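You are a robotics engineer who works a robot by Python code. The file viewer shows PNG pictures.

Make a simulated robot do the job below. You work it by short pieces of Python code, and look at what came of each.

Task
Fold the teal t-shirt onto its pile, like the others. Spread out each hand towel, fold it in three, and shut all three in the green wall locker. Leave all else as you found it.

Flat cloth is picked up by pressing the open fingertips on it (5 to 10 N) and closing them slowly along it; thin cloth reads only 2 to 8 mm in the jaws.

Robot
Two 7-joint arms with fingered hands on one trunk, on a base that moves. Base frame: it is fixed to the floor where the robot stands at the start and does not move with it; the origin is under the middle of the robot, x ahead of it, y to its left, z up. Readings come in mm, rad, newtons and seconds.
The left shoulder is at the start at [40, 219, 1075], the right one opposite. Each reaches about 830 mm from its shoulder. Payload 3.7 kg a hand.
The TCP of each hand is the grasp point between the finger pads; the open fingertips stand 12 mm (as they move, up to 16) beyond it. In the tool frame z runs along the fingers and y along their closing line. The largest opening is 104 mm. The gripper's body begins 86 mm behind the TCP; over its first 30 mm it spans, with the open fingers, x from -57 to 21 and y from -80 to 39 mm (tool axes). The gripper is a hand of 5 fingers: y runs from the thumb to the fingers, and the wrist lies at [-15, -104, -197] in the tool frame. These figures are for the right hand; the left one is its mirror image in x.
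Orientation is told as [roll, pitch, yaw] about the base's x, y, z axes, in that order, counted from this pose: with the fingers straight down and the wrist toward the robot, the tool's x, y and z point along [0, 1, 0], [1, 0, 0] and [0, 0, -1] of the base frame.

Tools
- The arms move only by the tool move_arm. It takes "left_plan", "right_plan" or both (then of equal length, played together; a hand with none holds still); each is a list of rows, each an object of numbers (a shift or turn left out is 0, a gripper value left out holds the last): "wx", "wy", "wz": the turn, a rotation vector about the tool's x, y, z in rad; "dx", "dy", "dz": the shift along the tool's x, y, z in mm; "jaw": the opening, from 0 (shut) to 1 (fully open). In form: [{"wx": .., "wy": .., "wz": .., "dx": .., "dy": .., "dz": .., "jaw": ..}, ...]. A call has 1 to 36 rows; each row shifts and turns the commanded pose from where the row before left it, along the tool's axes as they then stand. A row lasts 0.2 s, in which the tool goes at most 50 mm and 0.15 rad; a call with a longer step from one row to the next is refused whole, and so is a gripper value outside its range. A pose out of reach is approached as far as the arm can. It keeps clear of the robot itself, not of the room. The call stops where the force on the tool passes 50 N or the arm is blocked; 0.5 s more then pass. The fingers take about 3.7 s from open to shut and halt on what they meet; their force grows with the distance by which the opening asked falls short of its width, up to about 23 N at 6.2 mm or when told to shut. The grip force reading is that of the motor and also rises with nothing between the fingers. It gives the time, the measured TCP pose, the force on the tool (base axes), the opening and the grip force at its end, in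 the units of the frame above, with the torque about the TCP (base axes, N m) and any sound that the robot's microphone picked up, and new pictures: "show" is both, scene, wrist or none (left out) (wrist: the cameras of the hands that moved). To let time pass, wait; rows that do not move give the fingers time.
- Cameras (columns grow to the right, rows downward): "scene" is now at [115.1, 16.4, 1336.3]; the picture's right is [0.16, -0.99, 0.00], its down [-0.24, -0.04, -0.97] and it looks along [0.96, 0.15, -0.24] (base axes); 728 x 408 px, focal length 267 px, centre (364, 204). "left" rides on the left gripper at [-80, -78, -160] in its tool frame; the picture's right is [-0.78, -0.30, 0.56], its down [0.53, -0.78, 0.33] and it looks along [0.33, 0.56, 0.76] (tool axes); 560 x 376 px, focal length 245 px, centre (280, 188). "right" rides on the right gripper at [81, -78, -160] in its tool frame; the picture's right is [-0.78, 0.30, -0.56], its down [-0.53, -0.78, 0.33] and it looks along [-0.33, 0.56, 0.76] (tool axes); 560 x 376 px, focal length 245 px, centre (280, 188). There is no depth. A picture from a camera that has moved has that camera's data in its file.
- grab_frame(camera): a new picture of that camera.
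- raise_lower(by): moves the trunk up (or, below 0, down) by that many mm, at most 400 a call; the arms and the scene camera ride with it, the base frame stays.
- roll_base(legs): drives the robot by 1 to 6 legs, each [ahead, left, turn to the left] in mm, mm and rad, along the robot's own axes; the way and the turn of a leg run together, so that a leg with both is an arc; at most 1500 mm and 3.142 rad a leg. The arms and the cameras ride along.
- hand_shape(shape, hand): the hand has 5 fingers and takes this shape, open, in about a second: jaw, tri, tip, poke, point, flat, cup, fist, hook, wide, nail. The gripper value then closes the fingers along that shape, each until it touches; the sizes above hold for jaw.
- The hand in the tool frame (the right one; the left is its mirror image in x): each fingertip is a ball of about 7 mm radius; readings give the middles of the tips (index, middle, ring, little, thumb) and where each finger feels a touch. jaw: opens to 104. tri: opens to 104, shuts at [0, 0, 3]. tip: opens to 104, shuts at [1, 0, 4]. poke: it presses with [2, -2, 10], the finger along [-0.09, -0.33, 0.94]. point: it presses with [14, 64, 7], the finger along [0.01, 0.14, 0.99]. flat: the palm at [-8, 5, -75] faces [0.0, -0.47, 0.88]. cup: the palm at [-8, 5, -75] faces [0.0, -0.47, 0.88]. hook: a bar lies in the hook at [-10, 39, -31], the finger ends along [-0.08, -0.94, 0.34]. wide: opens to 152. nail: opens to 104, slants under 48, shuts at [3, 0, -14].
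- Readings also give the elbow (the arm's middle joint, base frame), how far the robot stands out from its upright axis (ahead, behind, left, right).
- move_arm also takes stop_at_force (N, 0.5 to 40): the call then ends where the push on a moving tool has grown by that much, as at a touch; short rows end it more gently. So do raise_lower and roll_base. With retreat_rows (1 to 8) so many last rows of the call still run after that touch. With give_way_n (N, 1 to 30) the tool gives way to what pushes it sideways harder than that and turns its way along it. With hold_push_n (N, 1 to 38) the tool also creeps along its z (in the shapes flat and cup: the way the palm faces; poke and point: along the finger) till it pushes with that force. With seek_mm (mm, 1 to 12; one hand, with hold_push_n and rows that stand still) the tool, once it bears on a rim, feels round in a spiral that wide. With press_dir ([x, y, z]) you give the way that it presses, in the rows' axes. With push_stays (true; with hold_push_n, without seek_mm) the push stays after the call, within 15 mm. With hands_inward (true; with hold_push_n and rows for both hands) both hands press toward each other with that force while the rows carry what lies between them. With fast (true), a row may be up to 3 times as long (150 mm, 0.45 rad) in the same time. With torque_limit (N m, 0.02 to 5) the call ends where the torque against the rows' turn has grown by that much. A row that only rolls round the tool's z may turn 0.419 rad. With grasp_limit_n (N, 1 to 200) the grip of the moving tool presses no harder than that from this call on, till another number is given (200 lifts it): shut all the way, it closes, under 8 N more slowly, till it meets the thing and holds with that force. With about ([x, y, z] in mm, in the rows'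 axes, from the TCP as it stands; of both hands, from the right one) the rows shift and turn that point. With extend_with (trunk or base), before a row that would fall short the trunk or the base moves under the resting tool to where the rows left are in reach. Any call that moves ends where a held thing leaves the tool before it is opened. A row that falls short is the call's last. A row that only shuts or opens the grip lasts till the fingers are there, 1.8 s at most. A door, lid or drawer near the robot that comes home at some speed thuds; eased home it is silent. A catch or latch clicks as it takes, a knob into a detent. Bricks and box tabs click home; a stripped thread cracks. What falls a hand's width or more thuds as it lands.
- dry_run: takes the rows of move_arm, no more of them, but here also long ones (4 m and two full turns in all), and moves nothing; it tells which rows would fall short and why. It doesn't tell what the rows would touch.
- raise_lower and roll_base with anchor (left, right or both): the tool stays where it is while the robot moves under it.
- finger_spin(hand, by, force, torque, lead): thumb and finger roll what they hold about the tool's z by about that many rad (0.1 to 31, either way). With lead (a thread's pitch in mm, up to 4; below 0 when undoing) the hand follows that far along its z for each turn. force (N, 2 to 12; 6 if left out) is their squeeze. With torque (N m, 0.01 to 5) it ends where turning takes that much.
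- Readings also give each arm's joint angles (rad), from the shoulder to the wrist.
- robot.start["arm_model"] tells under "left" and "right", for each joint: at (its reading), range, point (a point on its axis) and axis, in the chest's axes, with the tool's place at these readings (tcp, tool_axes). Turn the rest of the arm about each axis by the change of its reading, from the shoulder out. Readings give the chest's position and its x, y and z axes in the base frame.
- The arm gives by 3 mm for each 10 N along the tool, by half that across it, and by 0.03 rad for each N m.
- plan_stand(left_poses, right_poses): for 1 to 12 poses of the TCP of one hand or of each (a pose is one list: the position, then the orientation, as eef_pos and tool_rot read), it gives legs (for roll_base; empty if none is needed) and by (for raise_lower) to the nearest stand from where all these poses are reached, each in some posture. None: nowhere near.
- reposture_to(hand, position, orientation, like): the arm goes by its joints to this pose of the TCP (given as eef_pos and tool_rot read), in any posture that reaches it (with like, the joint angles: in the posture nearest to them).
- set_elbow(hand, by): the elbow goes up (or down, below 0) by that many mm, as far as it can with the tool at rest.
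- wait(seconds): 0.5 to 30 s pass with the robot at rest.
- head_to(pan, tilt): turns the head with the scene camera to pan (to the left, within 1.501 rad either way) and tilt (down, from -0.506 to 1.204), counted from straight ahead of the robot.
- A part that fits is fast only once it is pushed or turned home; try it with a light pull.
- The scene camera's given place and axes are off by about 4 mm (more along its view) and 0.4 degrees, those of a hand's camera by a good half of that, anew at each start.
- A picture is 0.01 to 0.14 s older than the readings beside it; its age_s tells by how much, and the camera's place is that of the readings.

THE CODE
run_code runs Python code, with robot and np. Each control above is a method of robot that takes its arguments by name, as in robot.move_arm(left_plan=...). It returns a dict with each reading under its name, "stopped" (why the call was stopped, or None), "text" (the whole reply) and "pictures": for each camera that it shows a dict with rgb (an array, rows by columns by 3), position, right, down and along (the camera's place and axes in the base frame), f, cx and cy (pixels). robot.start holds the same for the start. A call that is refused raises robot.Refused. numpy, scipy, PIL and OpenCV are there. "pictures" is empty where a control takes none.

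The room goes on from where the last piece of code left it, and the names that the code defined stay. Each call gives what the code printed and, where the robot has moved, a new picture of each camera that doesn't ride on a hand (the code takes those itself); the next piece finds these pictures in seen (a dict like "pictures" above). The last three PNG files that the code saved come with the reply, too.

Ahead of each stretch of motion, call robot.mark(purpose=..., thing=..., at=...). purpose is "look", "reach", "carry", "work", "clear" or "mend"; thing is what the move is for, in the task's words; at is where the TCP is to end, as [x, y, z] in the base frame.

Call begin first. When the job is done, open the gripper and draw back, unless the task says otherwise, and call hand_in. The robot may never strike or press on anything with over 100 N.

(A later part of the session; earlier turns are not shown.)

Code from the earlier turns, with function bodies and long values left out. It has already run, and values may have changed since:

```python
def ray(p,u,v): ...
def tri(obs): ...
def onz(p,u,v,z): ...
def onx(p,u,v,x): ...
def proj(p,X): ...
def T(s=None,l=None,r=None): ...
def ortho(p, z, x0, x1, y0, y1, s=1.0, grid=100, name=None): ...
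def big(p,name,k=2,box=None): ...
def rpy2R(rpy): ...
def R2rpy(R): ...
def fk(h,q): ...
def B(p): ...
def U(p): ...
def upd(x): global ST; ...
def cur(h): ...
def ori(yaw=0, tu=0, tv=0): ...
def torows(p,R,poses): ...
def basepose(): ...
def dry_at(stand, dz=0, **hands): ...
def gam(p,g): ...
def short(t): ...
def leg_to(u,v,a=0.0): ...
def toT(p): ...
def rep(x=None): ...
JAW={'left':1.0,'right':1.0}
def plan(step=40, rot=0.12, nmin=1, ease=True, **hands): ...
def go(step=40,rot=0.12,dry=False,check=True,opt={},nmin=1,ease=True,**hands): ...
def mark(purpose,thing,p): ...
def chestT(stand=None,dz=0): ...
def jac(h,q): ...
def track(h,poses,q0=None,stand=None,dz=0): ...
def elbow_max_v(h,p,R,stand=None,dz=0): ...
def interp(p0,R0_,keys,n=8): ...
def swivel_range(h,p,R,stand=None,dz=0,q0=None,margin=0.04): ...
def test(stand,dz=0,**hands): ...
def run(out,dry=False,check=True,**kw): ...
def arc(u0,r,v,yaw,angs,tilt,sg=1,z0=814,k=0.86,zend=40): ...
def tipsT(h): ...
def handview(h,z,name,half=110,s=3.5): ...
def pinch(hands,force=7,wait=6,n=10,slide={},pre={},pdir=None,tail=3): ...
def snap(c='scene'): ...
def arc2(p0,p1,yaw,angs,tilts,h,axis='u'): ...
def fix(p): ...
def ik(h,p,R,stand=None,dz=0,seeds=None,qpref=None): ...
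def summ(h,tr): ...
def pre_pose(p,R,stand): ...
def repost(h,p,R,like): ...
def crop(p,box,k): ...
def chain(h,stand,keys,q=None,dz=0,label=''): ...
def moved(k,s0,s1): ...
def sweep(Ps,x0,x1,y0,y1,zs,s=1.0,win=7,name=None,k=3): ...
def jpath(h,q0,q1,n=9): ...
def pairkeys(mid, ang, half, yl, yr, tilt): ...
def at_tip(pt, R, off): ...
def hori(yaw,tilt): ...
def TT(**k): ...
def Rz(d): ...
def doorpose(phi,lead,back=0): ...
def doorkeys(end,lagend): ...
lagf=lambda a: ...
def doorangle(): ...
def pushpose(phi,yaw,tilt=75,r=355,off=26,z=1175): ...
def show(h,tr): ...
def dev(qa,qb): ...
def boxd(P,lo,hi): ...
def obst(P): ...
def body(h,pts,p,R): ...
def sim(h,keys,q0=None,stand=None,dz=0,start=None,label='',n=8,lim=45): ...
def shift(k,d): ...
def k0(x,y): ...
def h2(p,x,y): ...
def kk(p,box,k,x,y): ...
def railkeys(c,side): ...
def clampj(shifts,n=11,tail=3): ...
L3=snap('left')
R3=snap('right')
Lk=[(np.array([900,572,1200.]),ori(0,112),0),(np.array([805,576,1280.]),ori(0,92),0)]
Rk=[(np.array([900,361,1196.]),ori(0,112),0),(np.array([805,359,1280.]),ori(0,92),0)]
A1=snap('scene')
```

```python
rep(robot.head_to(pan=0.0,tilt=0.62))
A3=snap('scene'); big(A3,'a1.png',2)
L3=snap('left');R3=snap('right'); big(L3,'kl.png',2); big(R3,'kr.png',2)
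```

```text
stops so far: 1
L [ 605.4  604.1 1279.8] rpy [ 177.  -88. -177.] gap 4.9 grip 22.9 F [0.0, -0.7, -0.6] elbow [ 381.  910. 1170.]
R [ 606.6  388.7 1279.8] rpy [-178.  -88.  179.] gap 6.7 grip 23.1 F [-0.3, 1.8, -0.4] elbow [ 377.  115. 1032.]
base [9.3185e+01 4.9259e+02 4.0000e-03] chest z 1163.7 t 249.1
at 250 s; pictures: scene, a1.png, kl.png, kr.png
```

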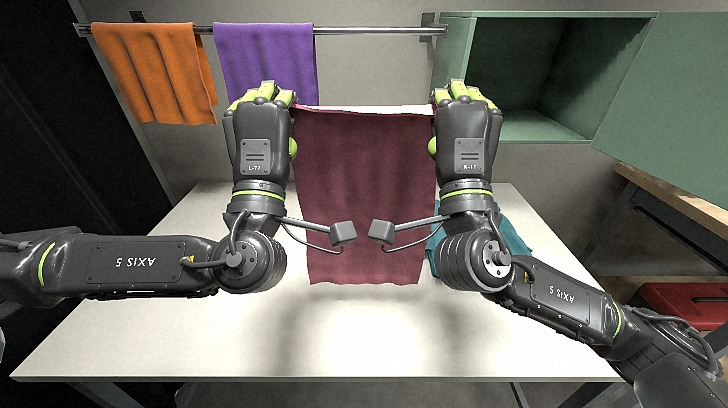

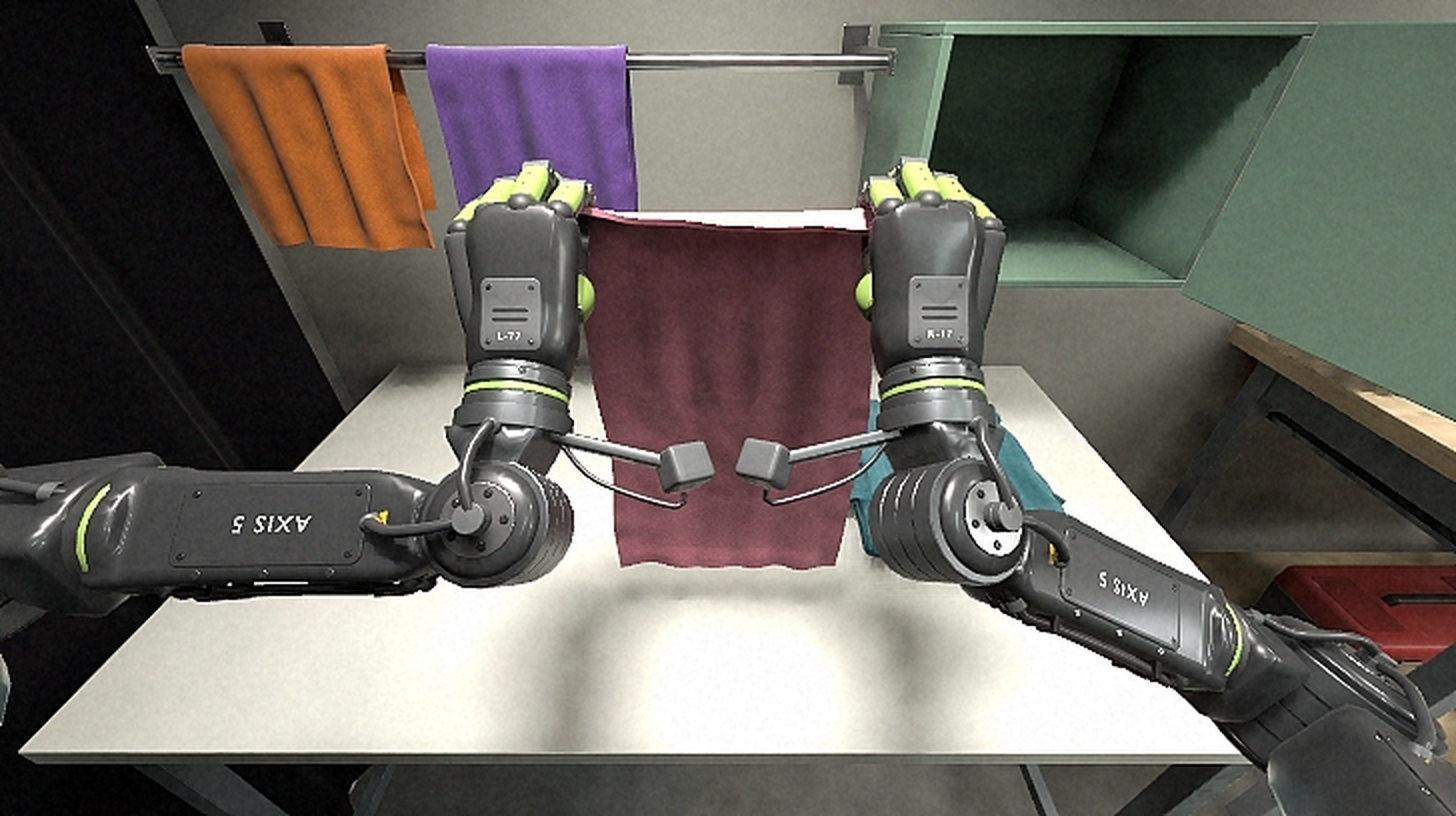

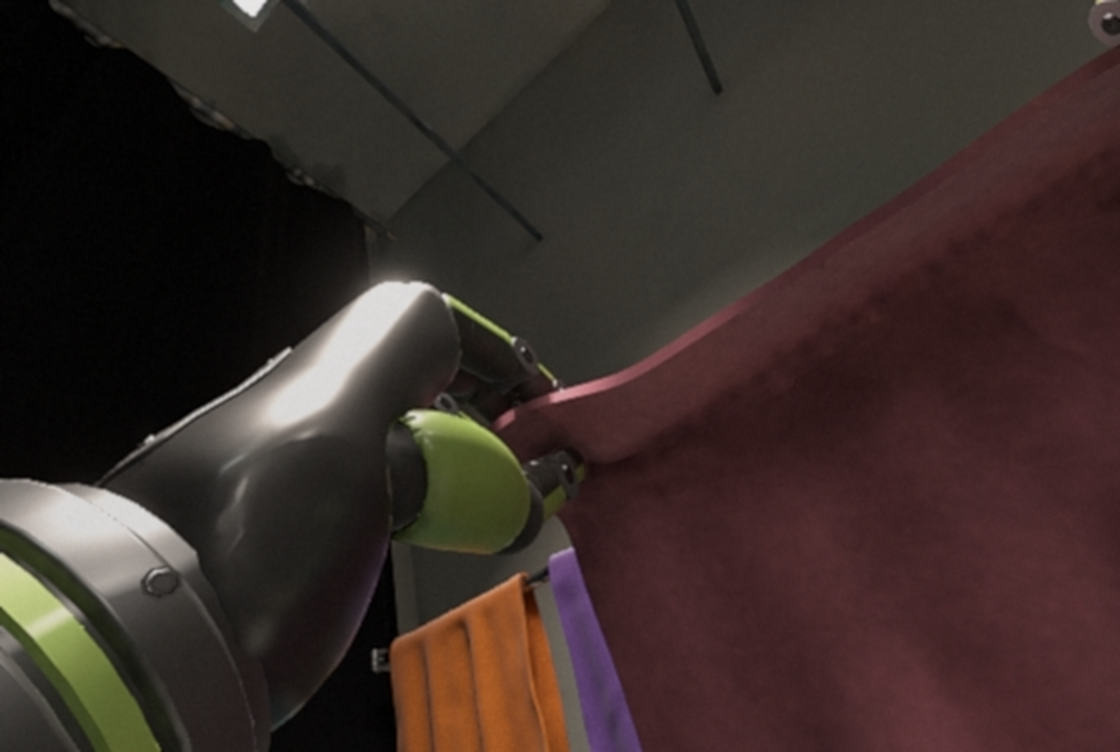

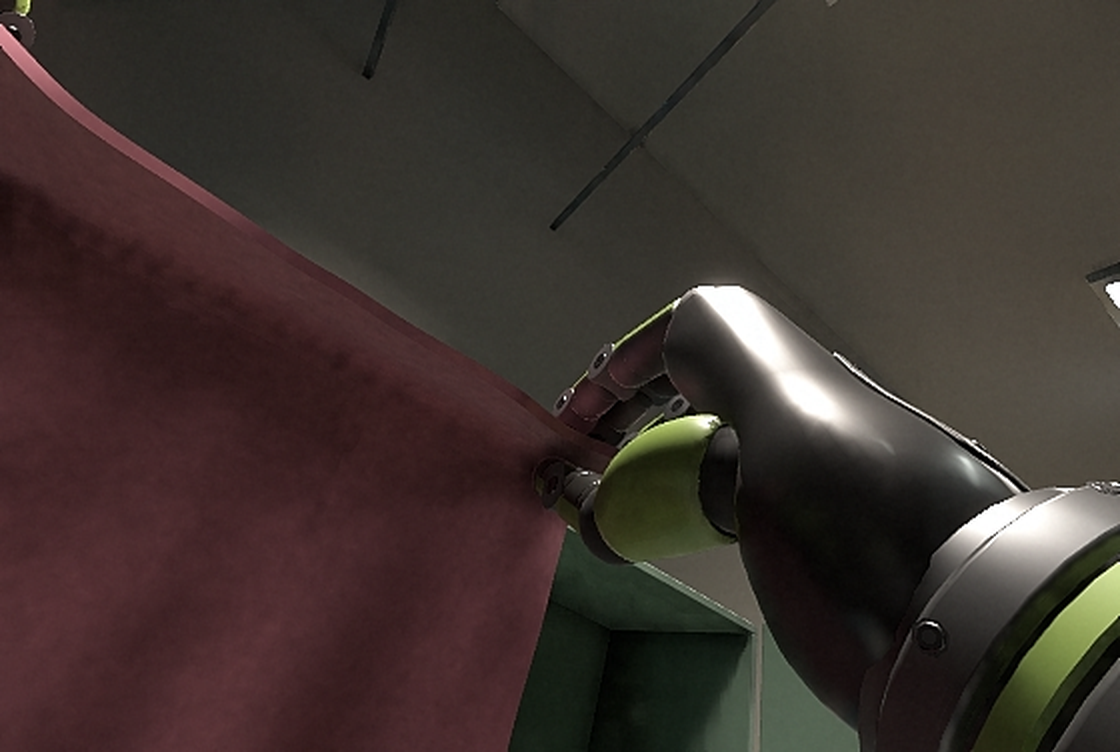

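```python
for u in (610,620,630):
    print(u,np.round(onx(*h2(A3,621,567),u)),np.round(onx(*h2(A3,836,565),u)))
print('table',np.round(onz(*h2(A3,20,752),800)),np.round(onz(*h2(A3,1230,754),800)),np.round(onz(*h2(A3,398,366),800)),np.round(onz(*h2(A3,1022,366),800)))
print('purple',np.round(onx(*h2(A3,628,46),975)),'locker',np.round(onx(*h2(A3,945,24),908)))
def pair(u,vc,z,half,R,j=0): return (np.array([u,vc+half,z],float),R,j),(np.array([u,vc-half,z],float),R,j)
def pairs(lst):
    ks=[pair(*a) for a in lst]; return [k[0] for k in ks],[k[1] for k in ks]
Lk,Rk=pairs([(800,488,1280,106,ori(0,85)),(905,482,1255,106,ori(0,82)),(880,482,1195,106,ori(0,78)),(700,482,1030,106,ori(0,62)),(505,482,835,106,ori(0,45))])
sim('left',Lk); sim('right',Rk)
```

```text
610 [610. 619. 879.] [610. 368. 884.]
620 [620. 623. 867.] [620. 365. 871.]
630 [630. 626. 854.] [630. 362. 859.]
table [ 443. 1206.  800.] [444. -11. 800.] [1205. 1213.  800.] [1208. -141.  800.]
purple [ 975.  614. 1377.] locker [ 908.  264. 1397.]
   left err 0.002 margins [1.34 0.61 0.62 0.33 2.12 0.28 0.86] q_end [ 0.88  0.61 -1.95  2.15 -0.74 -1.73  1.84] elbow end [335. 880. 987.] max v 906.0 min z 987.0
       near: {'table': (21, 'thumb')}
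   right err 0.002 margins [1.4  0.6  1.32 0.33 1.79 0.71 1.14] q_end [ 0.25  0.71 -1.24  2.18 -0.97 -1.3   1.54] elbow end [204.  82. 921.] max v 229.0 min z 921.0
       near: {'table': (21, 'thumb')}
at 250 s; pictures: none, as the robot has not moved
```

```python
VC=508
Lk,Rk=pairs([(770,502,1272,106,ori(0,86)),(912,VC,1232,106,ori(0,80))])
mark('carry','pink hand towel',Rk[-1][0])
go(step=24,left=Lk,right=Rk)
A4=snap('scene')
Lk,Rk=pairs([(880,VC,1195,106,ori(0,76)),(700,VC,1022,106,ori(0,58)),(540,VC,866,106,ori(0,38)),(497,VC,828,106,ori(0,33))])
sim('left',Lk); sim('right',Rk)
mark('work','pink hand towel',Rk[-1][0])
go(step=22,left=Lk,right=Rk)
A5=snap('scene'); big(A4,'a1.png',1); big(A5,'a2.png',2)
```

```text
left joints allow a turn about the tool's z of: [1.222, -1.222] / right joints allow a turn about the tool's z of: [1.047, -1.92] / stops so far: 1
L [ 911.3  614.5 1232.3] rpy [ -0. -80.   0.] gap 4.8 grip 22.7 F [-0.2, 0.1, -0.7] elbow [ 443.  781. 1165.]
R [ 913.   401.8 1231.7] rpy [ -1. -80.   1.] gap 6.7 grip 22.7 F [0.0, 1.0, -0.5] elbow [ 445.  248. 1102.]
base [9.3185e+01 4.9259e+02 4.0000e-03] chest z 1163.6 t 254.2
   left err 0.0 margins [1.41 0.67 0.67 0.25 2.14 0.38 0.86] q_end [ 0.94  0.73 -1.9   2.26 -0.49 -1.63  1.81] elbow end [ 328.  911. 1012.] max v 913.0 min z 1012.0
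       near: {'table': (28, 'thumb')}
   right err 0.001 margins [1.46 0.54 1.35 0.28 1.78 0.61 1.14] q_end [ 0.31  0.62 -1.22  2.23 -0.68 -1.4   1.34] elbow end [224. 105. 910.] max v 249.0 min z 910.0
       near: {'table': (28, 'thumb')}
    left joints allow a turn about the tool's z of: [1.745, -1.745] / right joints allow a turn about the tool's z of: [1.571, -5.585] / stops so far: 1
L [495.9 615.5 828.5] rpy [  0. -33.  -0.] gap 4.6 grip 22.5 F [0.2, 0.4, -0.3] elbow [ 328.  913. 1016.]
R [494.1 403.5 830.4] rpy [  0. -32.  -0.] gap 6.5 grip 22.6 F [-0.1, 0.6, -0.1] elbow [231. 104. 911.]
base [9.3185e+01 4.9259e+02 4.0000e-03] chest z 1163.5 t 261.0
at 261 s; pictures: scene, a1.png, a2.png
```

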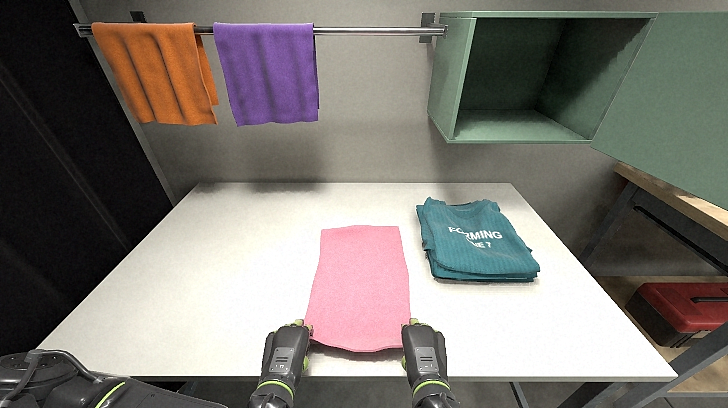

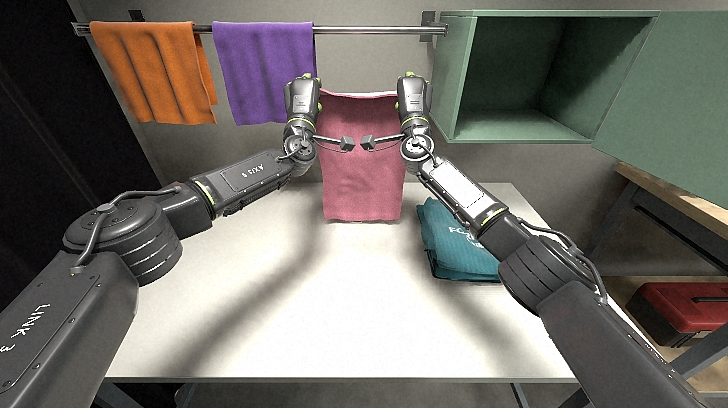

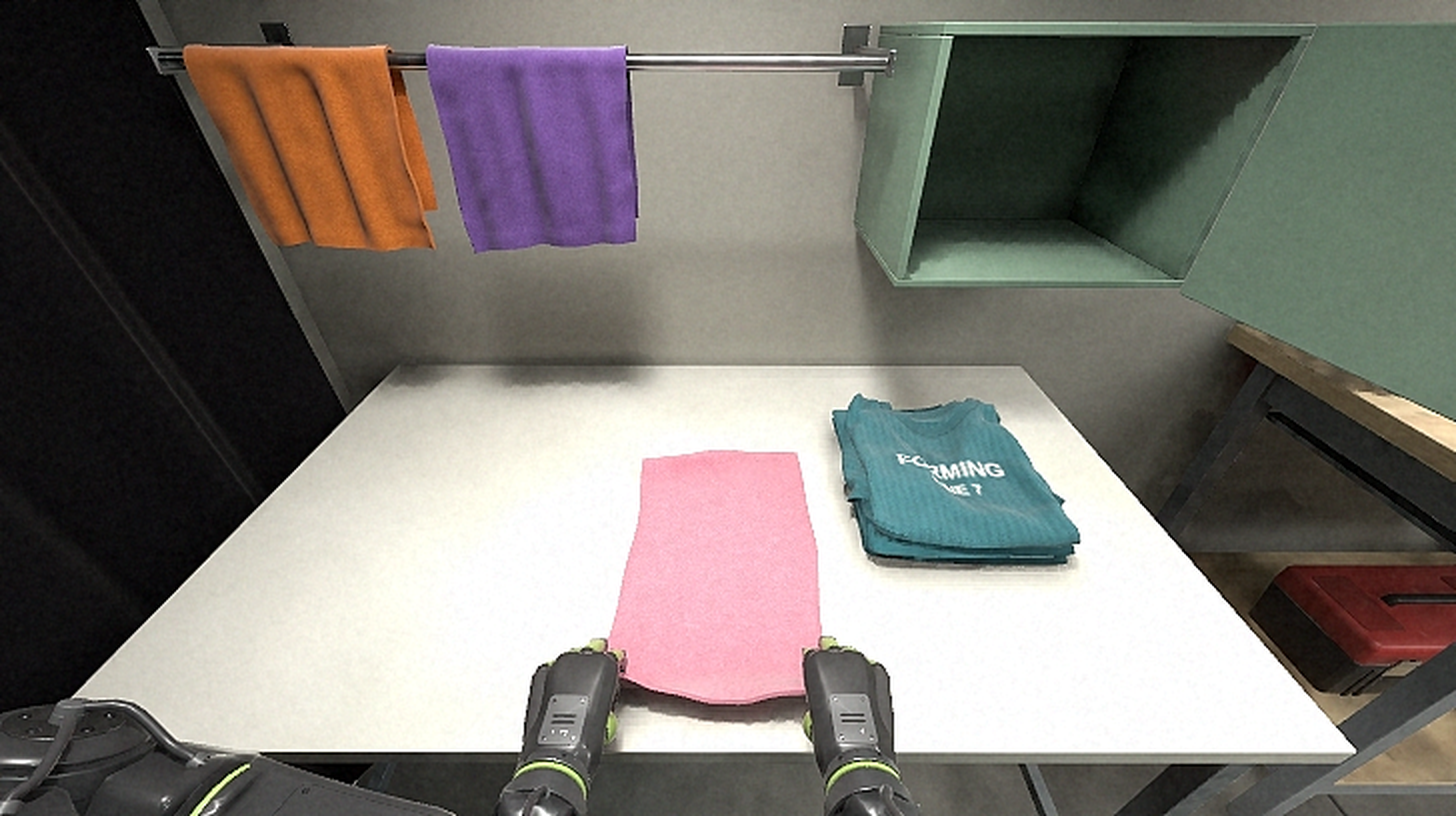

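```python
Lk,Rk=pairs([(493,VC,832,107,ori(0,33),0.2),(478,VC,834,116,ori(0,32),0.37),(455,VC,842,138,ori(0,30),0.37),(500,VC,905,140,ori(0,18),0.37),(590,VC,900,122,ori(0,4),0.37)])
sim('left',Lk); sim('right',Rk)
mark('clear','pink hand towel',Rk[-1][0])
go(step=6,nmin=7,ease=False,left=Lk[:2],right=Rk[:2])
go(step=28,left=Lk[2:],right=Rk[2:])
A6=snap('scene'); ortho(A6,804,420,1000,300,720,s=1.6,grid=50,name='o.png')
```

```text
left err 0.0 margins [1.6  1.14 0.61 0.02 2.2  0.35 1.18] q_end [ 1.37  0.76 -1.59  2.04  0.66 -1.32  1.4 ] elbow end [ 369.  919. 1115.] max v 954.0 min z 1014.0
       near: {'table': (30, 'thumb')}
   right err 0.002 margins [1.43 0.91 1.31 0.04 2.19 0.33 1.64] q_end [ 0.78  0.51 -0.88  2.02  0.37 -1.65  0.96] elbow end [345. 134. 972.] max v 134.0 min z 913.0
       near: {'table': (32, 'thumb')}
    left joints allow a turn about the tool's z of: [1.745, -1.571] / right joints allow a turn about the tool's z of: [1.571, -5.585] / stops so far: 1
L [478.8 624.3 834.2] rpy [  0. -32.   0.] gap 37.6 grip 0.3 F [0.2, 0.4, -0.3] elbow [ 322.  921. 1019.]
R [478.9 392.2 834.4] rpy [ -0. -32.  -0.] gap 38.2 grip 0.1 F [-0.2, 0.3, -0.2] elbow [220.  93. 916.]
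base [9.3185e+01 4.9259e+02 4.0000e-03] chest z 1163.8 t 263.5
9 rows; DRY: left hand would fall short: row 4 (row 4: joint 4 at its end (1 is at the shoulder); short by 34.0 mm and 0.07 rad; another posture of the arm reaches the last pose; with extend_with the robot looks for a place from which the rows
Traceback (most recent call last):
  File "code112", line 5, in <module>
    go(step=28,left=Lk[2:],right=Rk[2:])
    ~~^^^^^^^^^^^^^^^^^^^^^^^^^^^^^^^^^^
  File "code10", line 53, in go
    return run(plan(step,rot,nmin,ease,**hands),dry,check,**opt)
  File "code14", line 10, in run
    return _run(out,dry,check,**kw)
  File "code10", line 44, in run
    if not dry: raise RuntimeError('not in reach')
                ^^^^^^^^^^^^^^^^^^^^^^^^^^^^^^^^^^
RuntimeError: not in reach
at 264 s; pictures: scene
```

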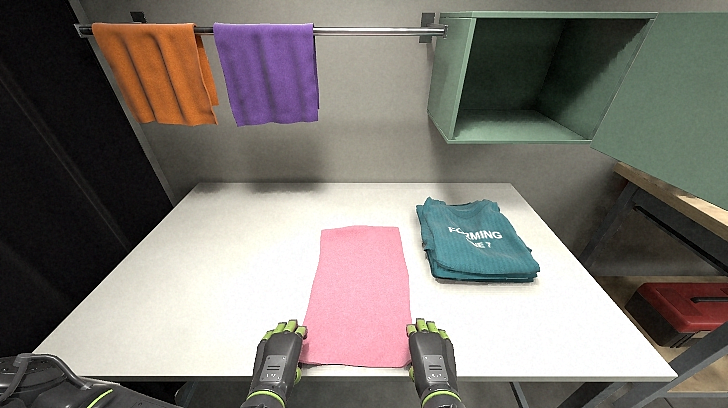

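```python
A6=snap('scene'); ortho(A6,804,420,1000,300,720,s=1.6,grid=50,name='o.png')
L3=snap('left');R3=snap('right'); big(L3,'kl.png',1); big(R3,'kr.png',1)
print(np.round(tipsT('left')),np.round(tipsT('right')))
```

```text
[[503. 618. 845.]
 [503. 635. 845.]
 [501. 651. 849.]
 [497. 667. 859.]
 [457. 624. 817.]] [[504. 398. 845.]
 [504. 381. 846.]
 [502. 364. 849.]
 [496. 349. 860.]
 [457. 392. 817.]]
at 264 s; pictures: o.png, kl.png, kr.png
```

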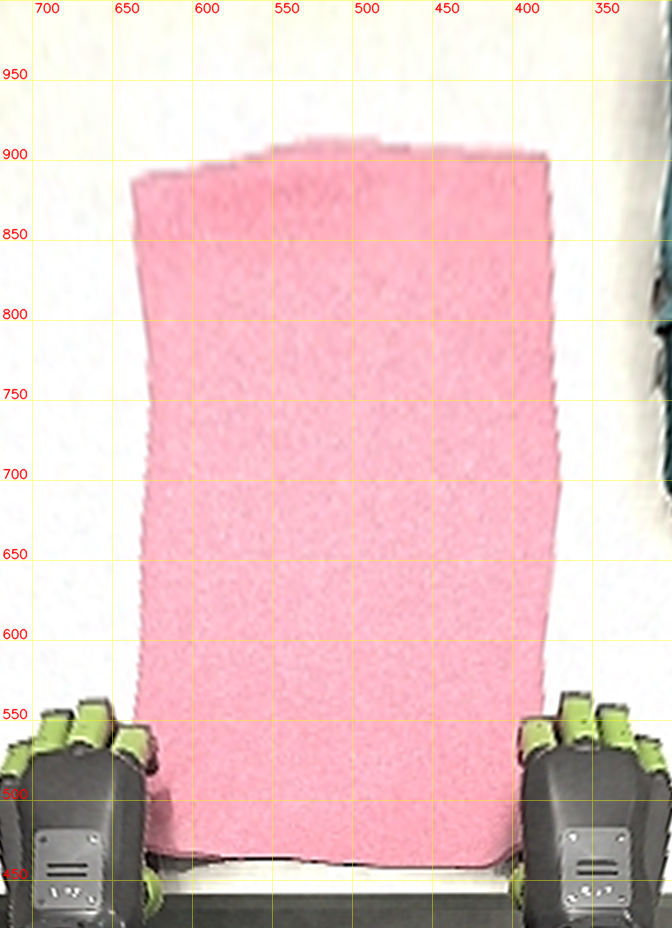

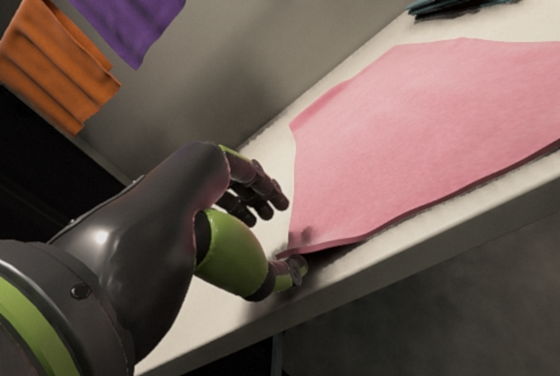

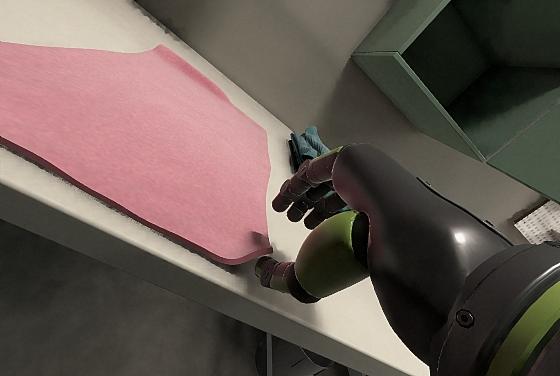

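```python
Lk,Rk=pairs([(473,VC,834,146,ori(0,31),0.37),(505,VC,852,158,ori(0,24),0.37),(600,VC,872,140,ori(0,10),0.37),(700,VC,865,114,ori(0,2),0.37)])
sim('left',Lk); sim('right',Rk)
mark('clear','pink hand towel',Rk[-1][0])
go(step=24,left=Lk,right=Rk)
A7=snap('scene')
mark('reach','pink hand towel',[830,394,865])
rep(robot.roll_base(legs=[leg_to(222,492.6,0.004)]))
A8=snap('scene'); ortho(A7,804,420,1000,300,720,s=1.6,grid=50,name='o.png')
handview('left',804,'hl.png'); handview('right',804,'hr.png')
```

```text
left err 0.001 margins [1.55 0.95 0.6  0.13 2.05 0.35 1.16] q_end [ 1.42  0.54 -1.69  1.49  0.81 -1.04  1.21] elbow end [ 410.  861. 1120.] max v 962.0 min z 1020.0
       near: {'table': (41, 'thumb')}
   right err 0.002 margins [1.44 0.78 1.31 0.14 2.18 0.55 1.6 ] q_end [ 0.96  0.38 -0.97  1.48  0.45 -1.35  0.85] elbow end [ 387.  173. 1001.] max v 173.0 min z 920.0
       near: {'pile': (25, 'fing'), 'table': (41, 'thumb')}
    left joints allow a turn about the tool's z of: [1.745, -1.745] / right joints allow a turn about the tool's z of: [1.571, -1.745] / stops so far: 1
L [699.6 620.8 866.8] rpy [-0. -2. -0.] gap 37.6 grip 0.1 F [-0.3, 0.4, -0.3] elbow [ 408.  864. 1123.]
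R [699.6 395.2 863.6] rpy [ 0. -2.  0.] gap 38.2 grip 0.0 F [-0.2, 0.3, -0.2] elbow [ 388.  171. 1002.]
base [9.3185e+01 4.9259e+02 4.0000e-03] chest z 1164.3 t 266.6
    stops so far: 1
L [829.3 621.9 865.9] rpy [-0. -2. -0.] gap 37.6 grip 0.0 F [-0.1, 0.5, -0.2] elbow [ 537.  865. 1122.]
R [829.8 396.  863.1] rpy [ 0. -2.  0.] gap 38.2 grip 0.1 F [-0.6, 0.4, 0.1] elbow [ 518.  171. 1002.]
base [ 2.23178e+02  4.89980e+02 -4.00000e-03] chest z 1164.1 t 268.6
at 269 s; pictures: scene, o.png, hl.png, hr.png
```

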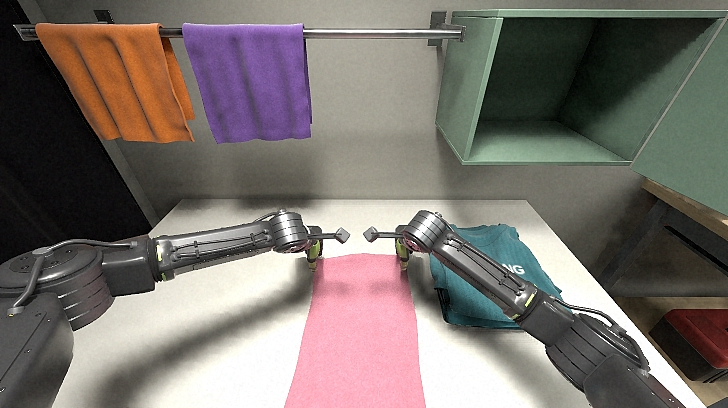

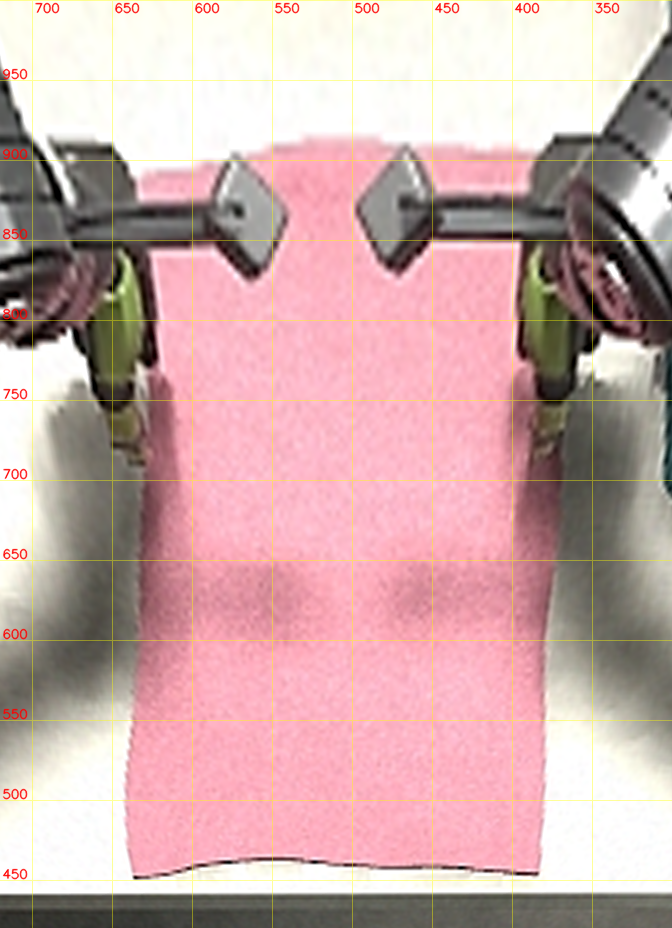

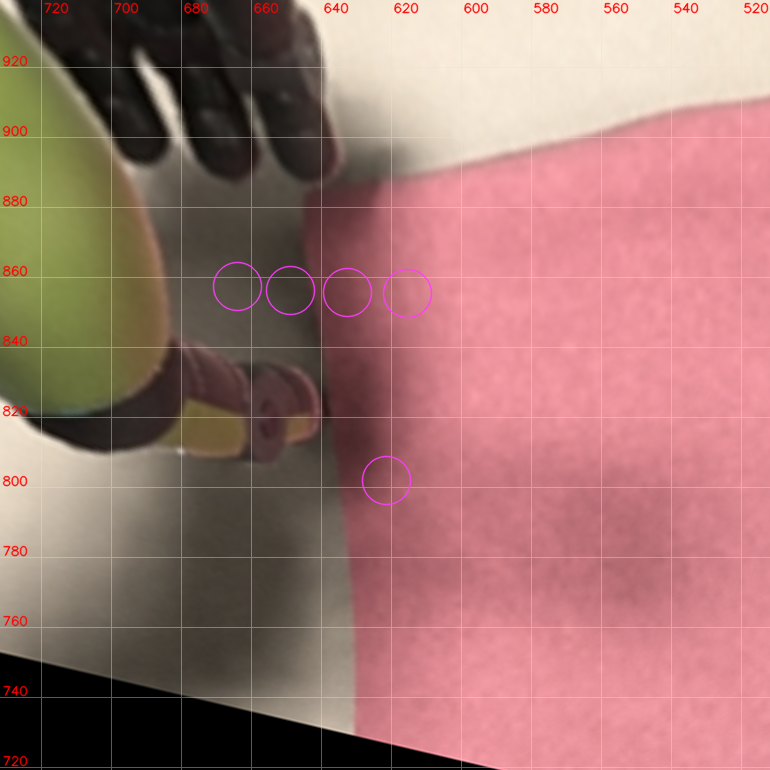

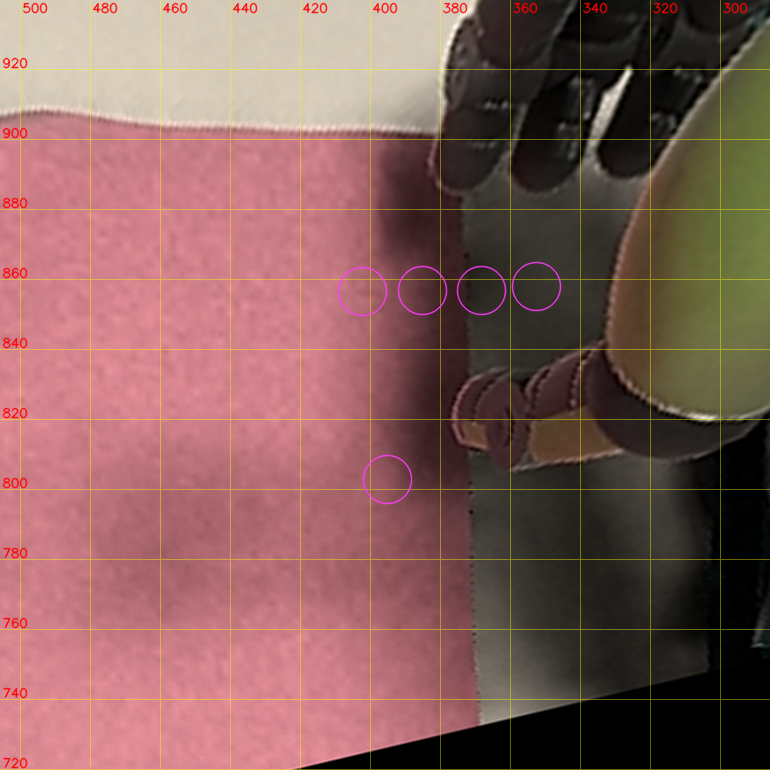

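```python
P2=ori(0,1.5)
Lk=[(np.array([850,621,842.]),P2,0.37),(np.array([854,621,826.]),P2,0.37)]
Rk=[(np.array([862,396,842.]),P2,0.37),(np.array([868,396,826.]),P2,0.37)]
sim('left',Lk); sim('right',Rk)
mark('reach','pink hand towel',[868,396,814])
go(step=16,left=Lk,right=Rk)
pinch(['left','right'],force=7,wait=7,n=10,slide={'left':-20,'right':-20})
L3=snap('left');R3=snap('right'); big(L3,'kl.png',2); big(R3,'kr.png',2)
```

```text
left err 0.001 margins [1.55 0.88 0.86 1.02 2.04 0.99 1.79] q_end [ 1.36  0.48 -1.71  1.32  0.81 -0.93  1.16] elbow end [ 548.  838. 1102.] max v 861.0 min z 1102.0
       near: {'table': (44, 'fing')}
   right err 0.001 margins [1.97 0.67 1.56 1.08 2.4  0.68 2.16] q_end [ 0.99  0.27 -1.    1.19  0.45 -1.17  0.78] elbow end [ 527.  202. 1003.] max v 202.0 min z 1002.0
       near: {'pile': (16, 'fing'), 'table': (44, 'fing')}
    left joints allow a turn about the tool's z of: [0.524, -1.396] / right joints allow a turn about the tool's z of: [1.222, -1.396] / stops so far: 1
L [854.4 620.9 825.6] rpy [-0. -1.  0.] gap 37.6 grip 0.0 F [0.4, 0.5, 0.1] elbow [ 546.  840. 1101.]
R [867.9 395.8 825.6] rpy [-0. -1. -0.] gap 38.2 grip 0.0 F [-0.1, 0.4, 0.1] elbow [ 527.  199. 1001.]
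base [ 2.23078e+02  4.89983e+02 -4.00000e-03] chest z 1164.1 t 269.7
    left_mean force: [1.66, 1.28, 7.88] / left_touch: [[-6.9, 14.2, 12.4], -, -, -, -] / right_mean force: [1.2, 0.41, 8.11] / left joints allow a turn about the tool's z of: [0.524, -1.571] / right joints allow a turn about the tool's z of: [1.396, -1.396] / stops so far: 1
L [835.8 621.1 814.9] rpy [-0. -2.  0.] gap 7.0 grip 22.9 F [1.1, 1.9, 7.6] elbow [ 539.  849. 1092.]
R [849.3 396.5 813.7] rpy [-0. -2. -0.] gap 7.8 grip 22.9 F [0.2, 0.1, 8.5] elbow [515. 190. 988.]
base [ 2.23078e+02  4.89983e+02 -4.00000e-03] chest z 1164.1 t 274.2
at 274 s; pictures: scene, kl.png, kr.png
```

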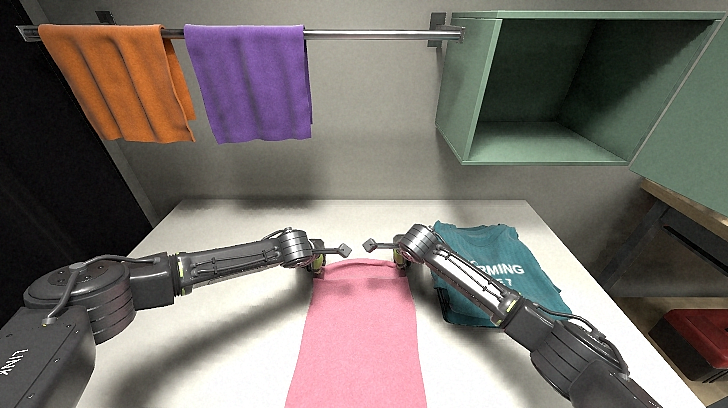

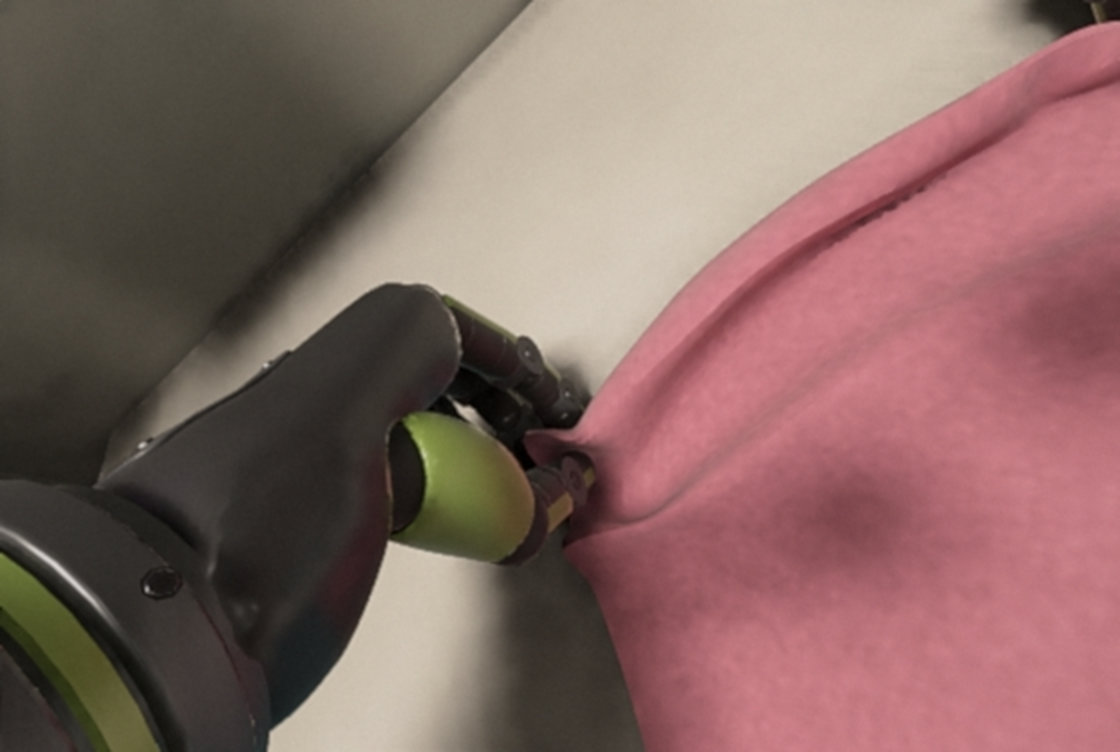

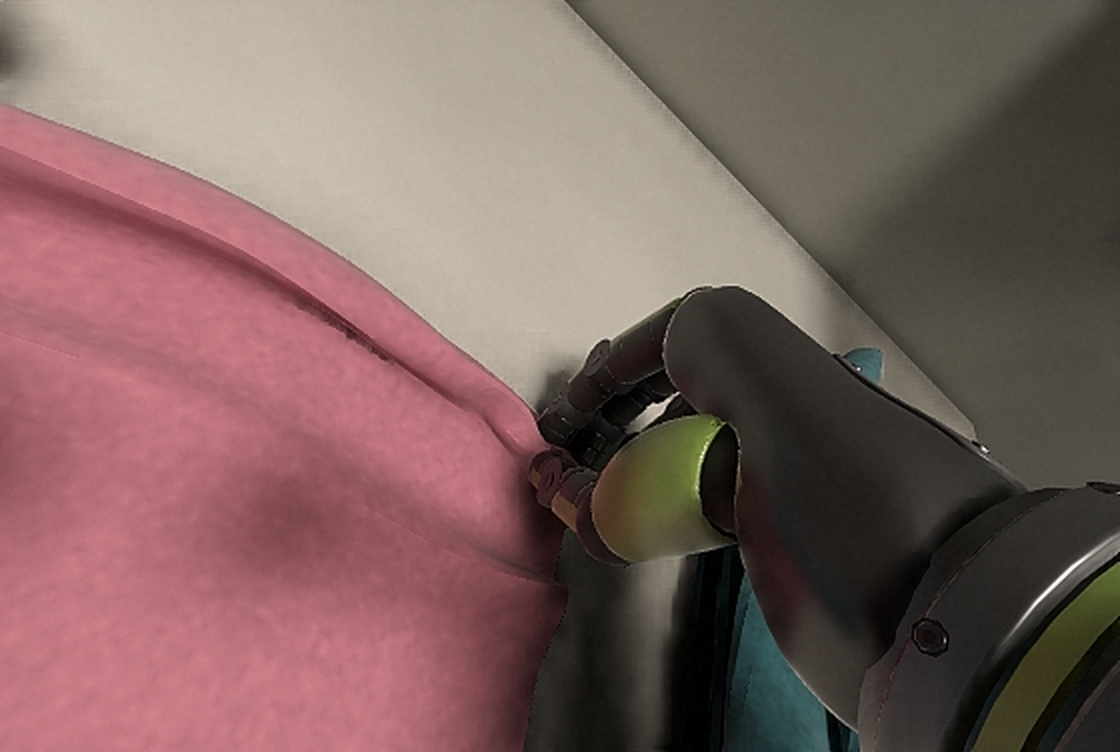

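```python
Lk=[(np.array([828,621,842.]),P2,0),(np.array([795,620,885.]),P2,0),(np.array([750,619,908.]),P2,0)]
Rk=[(np.array([841,397,842.]),P2,0),(np.array([805,398,887.]),P2,0),(np.array([756,399,912.]),P2,0)]
mark('work','pink hand towel',[650,399,830])
go(step=16,left=Lk,right=Rk)
L3=snap('left');R3=snap('right'); big(L3,'kl.png',2); big(R3,'kr.png',2)
A9=snap('scene'); big(A9,'a1.png',4,(260,200,470,408))
```

```text
left joints allow a turn about the tool's z of: [3.491, -2.094] / right joints allow a turn about the tool's z of: [2.269, -2.967] / stops so far: 1
L [749.4 618.6 904.1] rpy [ 0. -1. -0.] gap 1.3 grip 23.3 F [0.2, 0.4, -0.3] elbow [ 517.  898. 1135.]
R [755.7 398.5 907.3] rpy [-0. -1.  0.] gap 6.7 grip 23.2 F [-0.2, 1.0, -0.3] elbow [505. 148. 999.]
base [ 2.23078e+02  4.89983e+02 -4.00000e-03] chest z 1163.7 t 276.7
at 277 s; pictures: scene, kl.png, kr.png, a1.png
```

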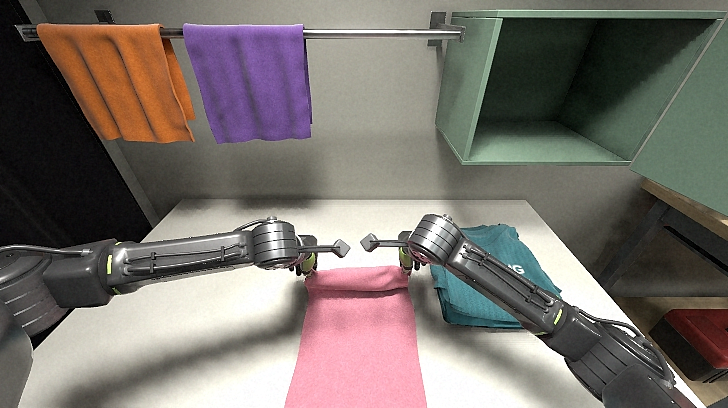

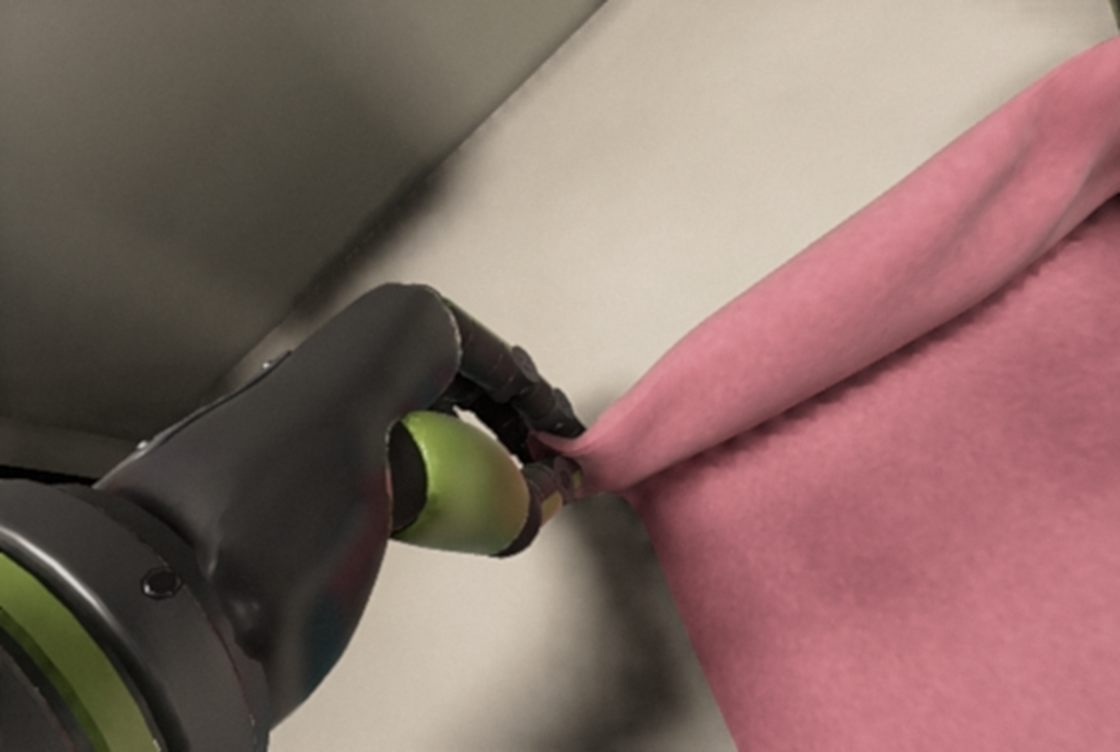

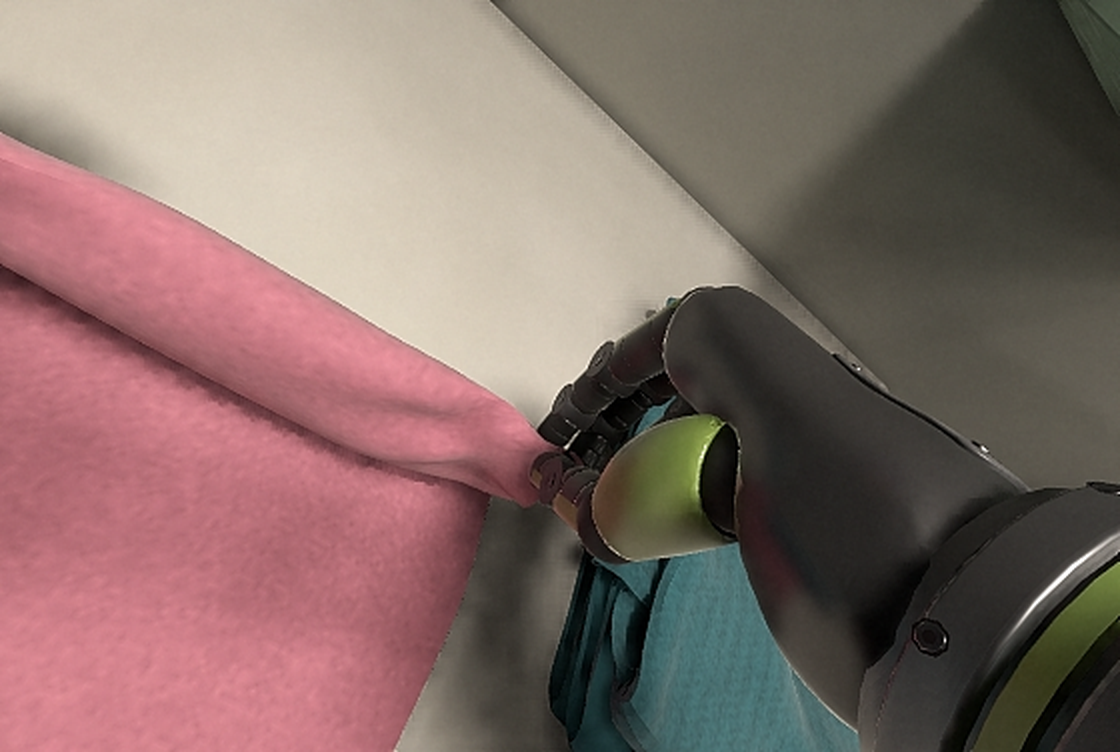

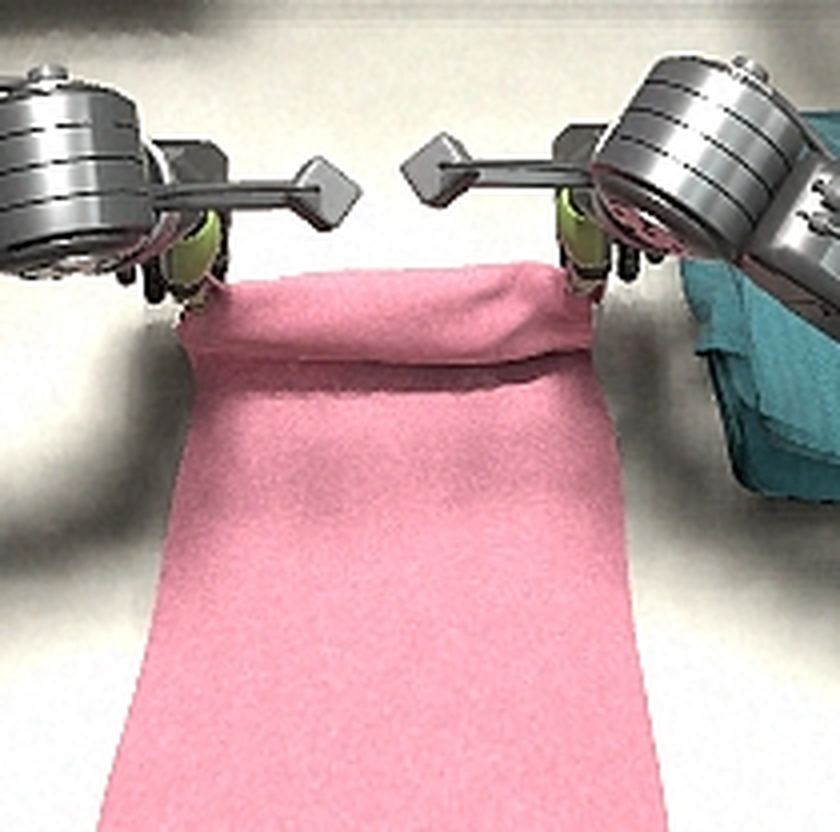

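```python
b=(260,200)
print('left bulge',tri([kk(A9,b,4,192,358),h2(L3,622,492)]))
print('right bulge',tri([kk(A9,b,4,592,345),h2(R3,500,497)]))
print('right crease',tri([kk(A9,b,4,515,265),h2(R3,500,398),h2(L3,1075,65)]))
for z in (850,870,890):
    print(z,'front mid',np.round(onz(*kk(A9,b,4,390,365),z)),'top mid',np.round(onz(*kk(A9,b,4,390,268),z)),' | cam',np.round(onz(*h2(R3,150,345),z)),np.round(onz(*h2(R3,200,225),z)))
print(np.round(tipsT('left')),np.round(tipsT('right')))
```

```text
left bulge (array([760.7, 634.9, 828.4]), [1.6, 1.6])
right bulge (array([759.2, 387. , 844.1]), [1.5, 1.5])
right crease (array([762.9, 435.2, 917.6]), [3.2, 2.2, 2.2])
850 front mid [741. 511. 850.] top mid [817. 513. 850.]  | cam [742. 542. 850.] [796. 561. 850.]
870 front mid [726. 510. 870.] top mid [799. 512. 870.]  | cam [736. 537. 870.] [784. 554. 870.]
890 front mid [711. 509. 890.] top mid [782. 511. 890.]  | cam [730. 531. 890.] [773. 546. 890.]
[[760. 614. 899.]
 [755. 629. 901.]
 [751. 646. 903.]
 [754. 661. 916.]
 [747. 620. 904.]] [[769. 403. 903.]
 [766. 387. 904.]
 [761. 371. 907.]
 [762. 357. 919.]
 [753. 400. 907.]]
at 277 s; pictures: none, as the robot has not moved
```

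```python
Lk=[(np.array([720,620,917.]),ori(0,8),0),(np.array([675,620,880.]),ori(0,18),0),(np.array([632,620,832.]),ori(0,26),0)]
Rk=[(np.array([726,397,920.]),ori(0,8),0),(np.array([679,397,882.]),ori(0,18),0),(np.array([634,397,832.]),ori(0,26),0)]
sim('left',Lk); sim('right',Rk)
mark('work','pink hand towel',Rk[-1][0])
go(step=15,left=Lk,right=Rk)
L3=snap('left');R3=snap('right'); big(L3,'kl.png',2); big(R3,'kr.png',2)
A9=snap('scene'); ortho(A9,812,520,900,300,720,s=2,grid=50,name='o.png')
```

```text
left err 0.002 margins [1.51 1.11 0.62 0.2  2.09 0.43 1.16] q_end [ 1.09  0.77 -1.94  2.31 -0.26 -1.58  1.85] elbow end [ 475.  916. 1047.] max v 922.0 min z 1047.0
       near: {'table': (39, 'thumb')}
   right err 0.002 margins [1.65 0.85 1.28 0.25 2.4  0.36 1.65] q_end [ 0.5   0.64 -1.29  2.26 -0.42 -1.49  1.35] elbow end [393.  96. 933.] max v 147.0 min z 933.0
       near: {'pile': (20, 'fing'), 'table': (39, 'thumb')}
    left joints allow a turn about the tool's z of: [1.571, -1.571] / right joints allow a turn about the tool's z of: [1.396, -5.585] / stops so far: 1
L [632.  620.4 831.9] rpy [  0. -26.  -0.] gap 0.4 grip 23.3 F [0.2, 0.1, 0.1] elbow [ 475.  916. 1047.]
R [633.7 397.3 831.8] rpy [  0. -26.  -0.] gap 6.3 grip 23.2 F [0.0, 0.5, 0.1] elbow [393.  96. 933.]
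base [ 2.23078e+02  4.89983e+02 -4.00000e-03] chest z 1163.7 t 280.1
at 280 s; pictures: scene, kl.png, kr.png, o.png
```

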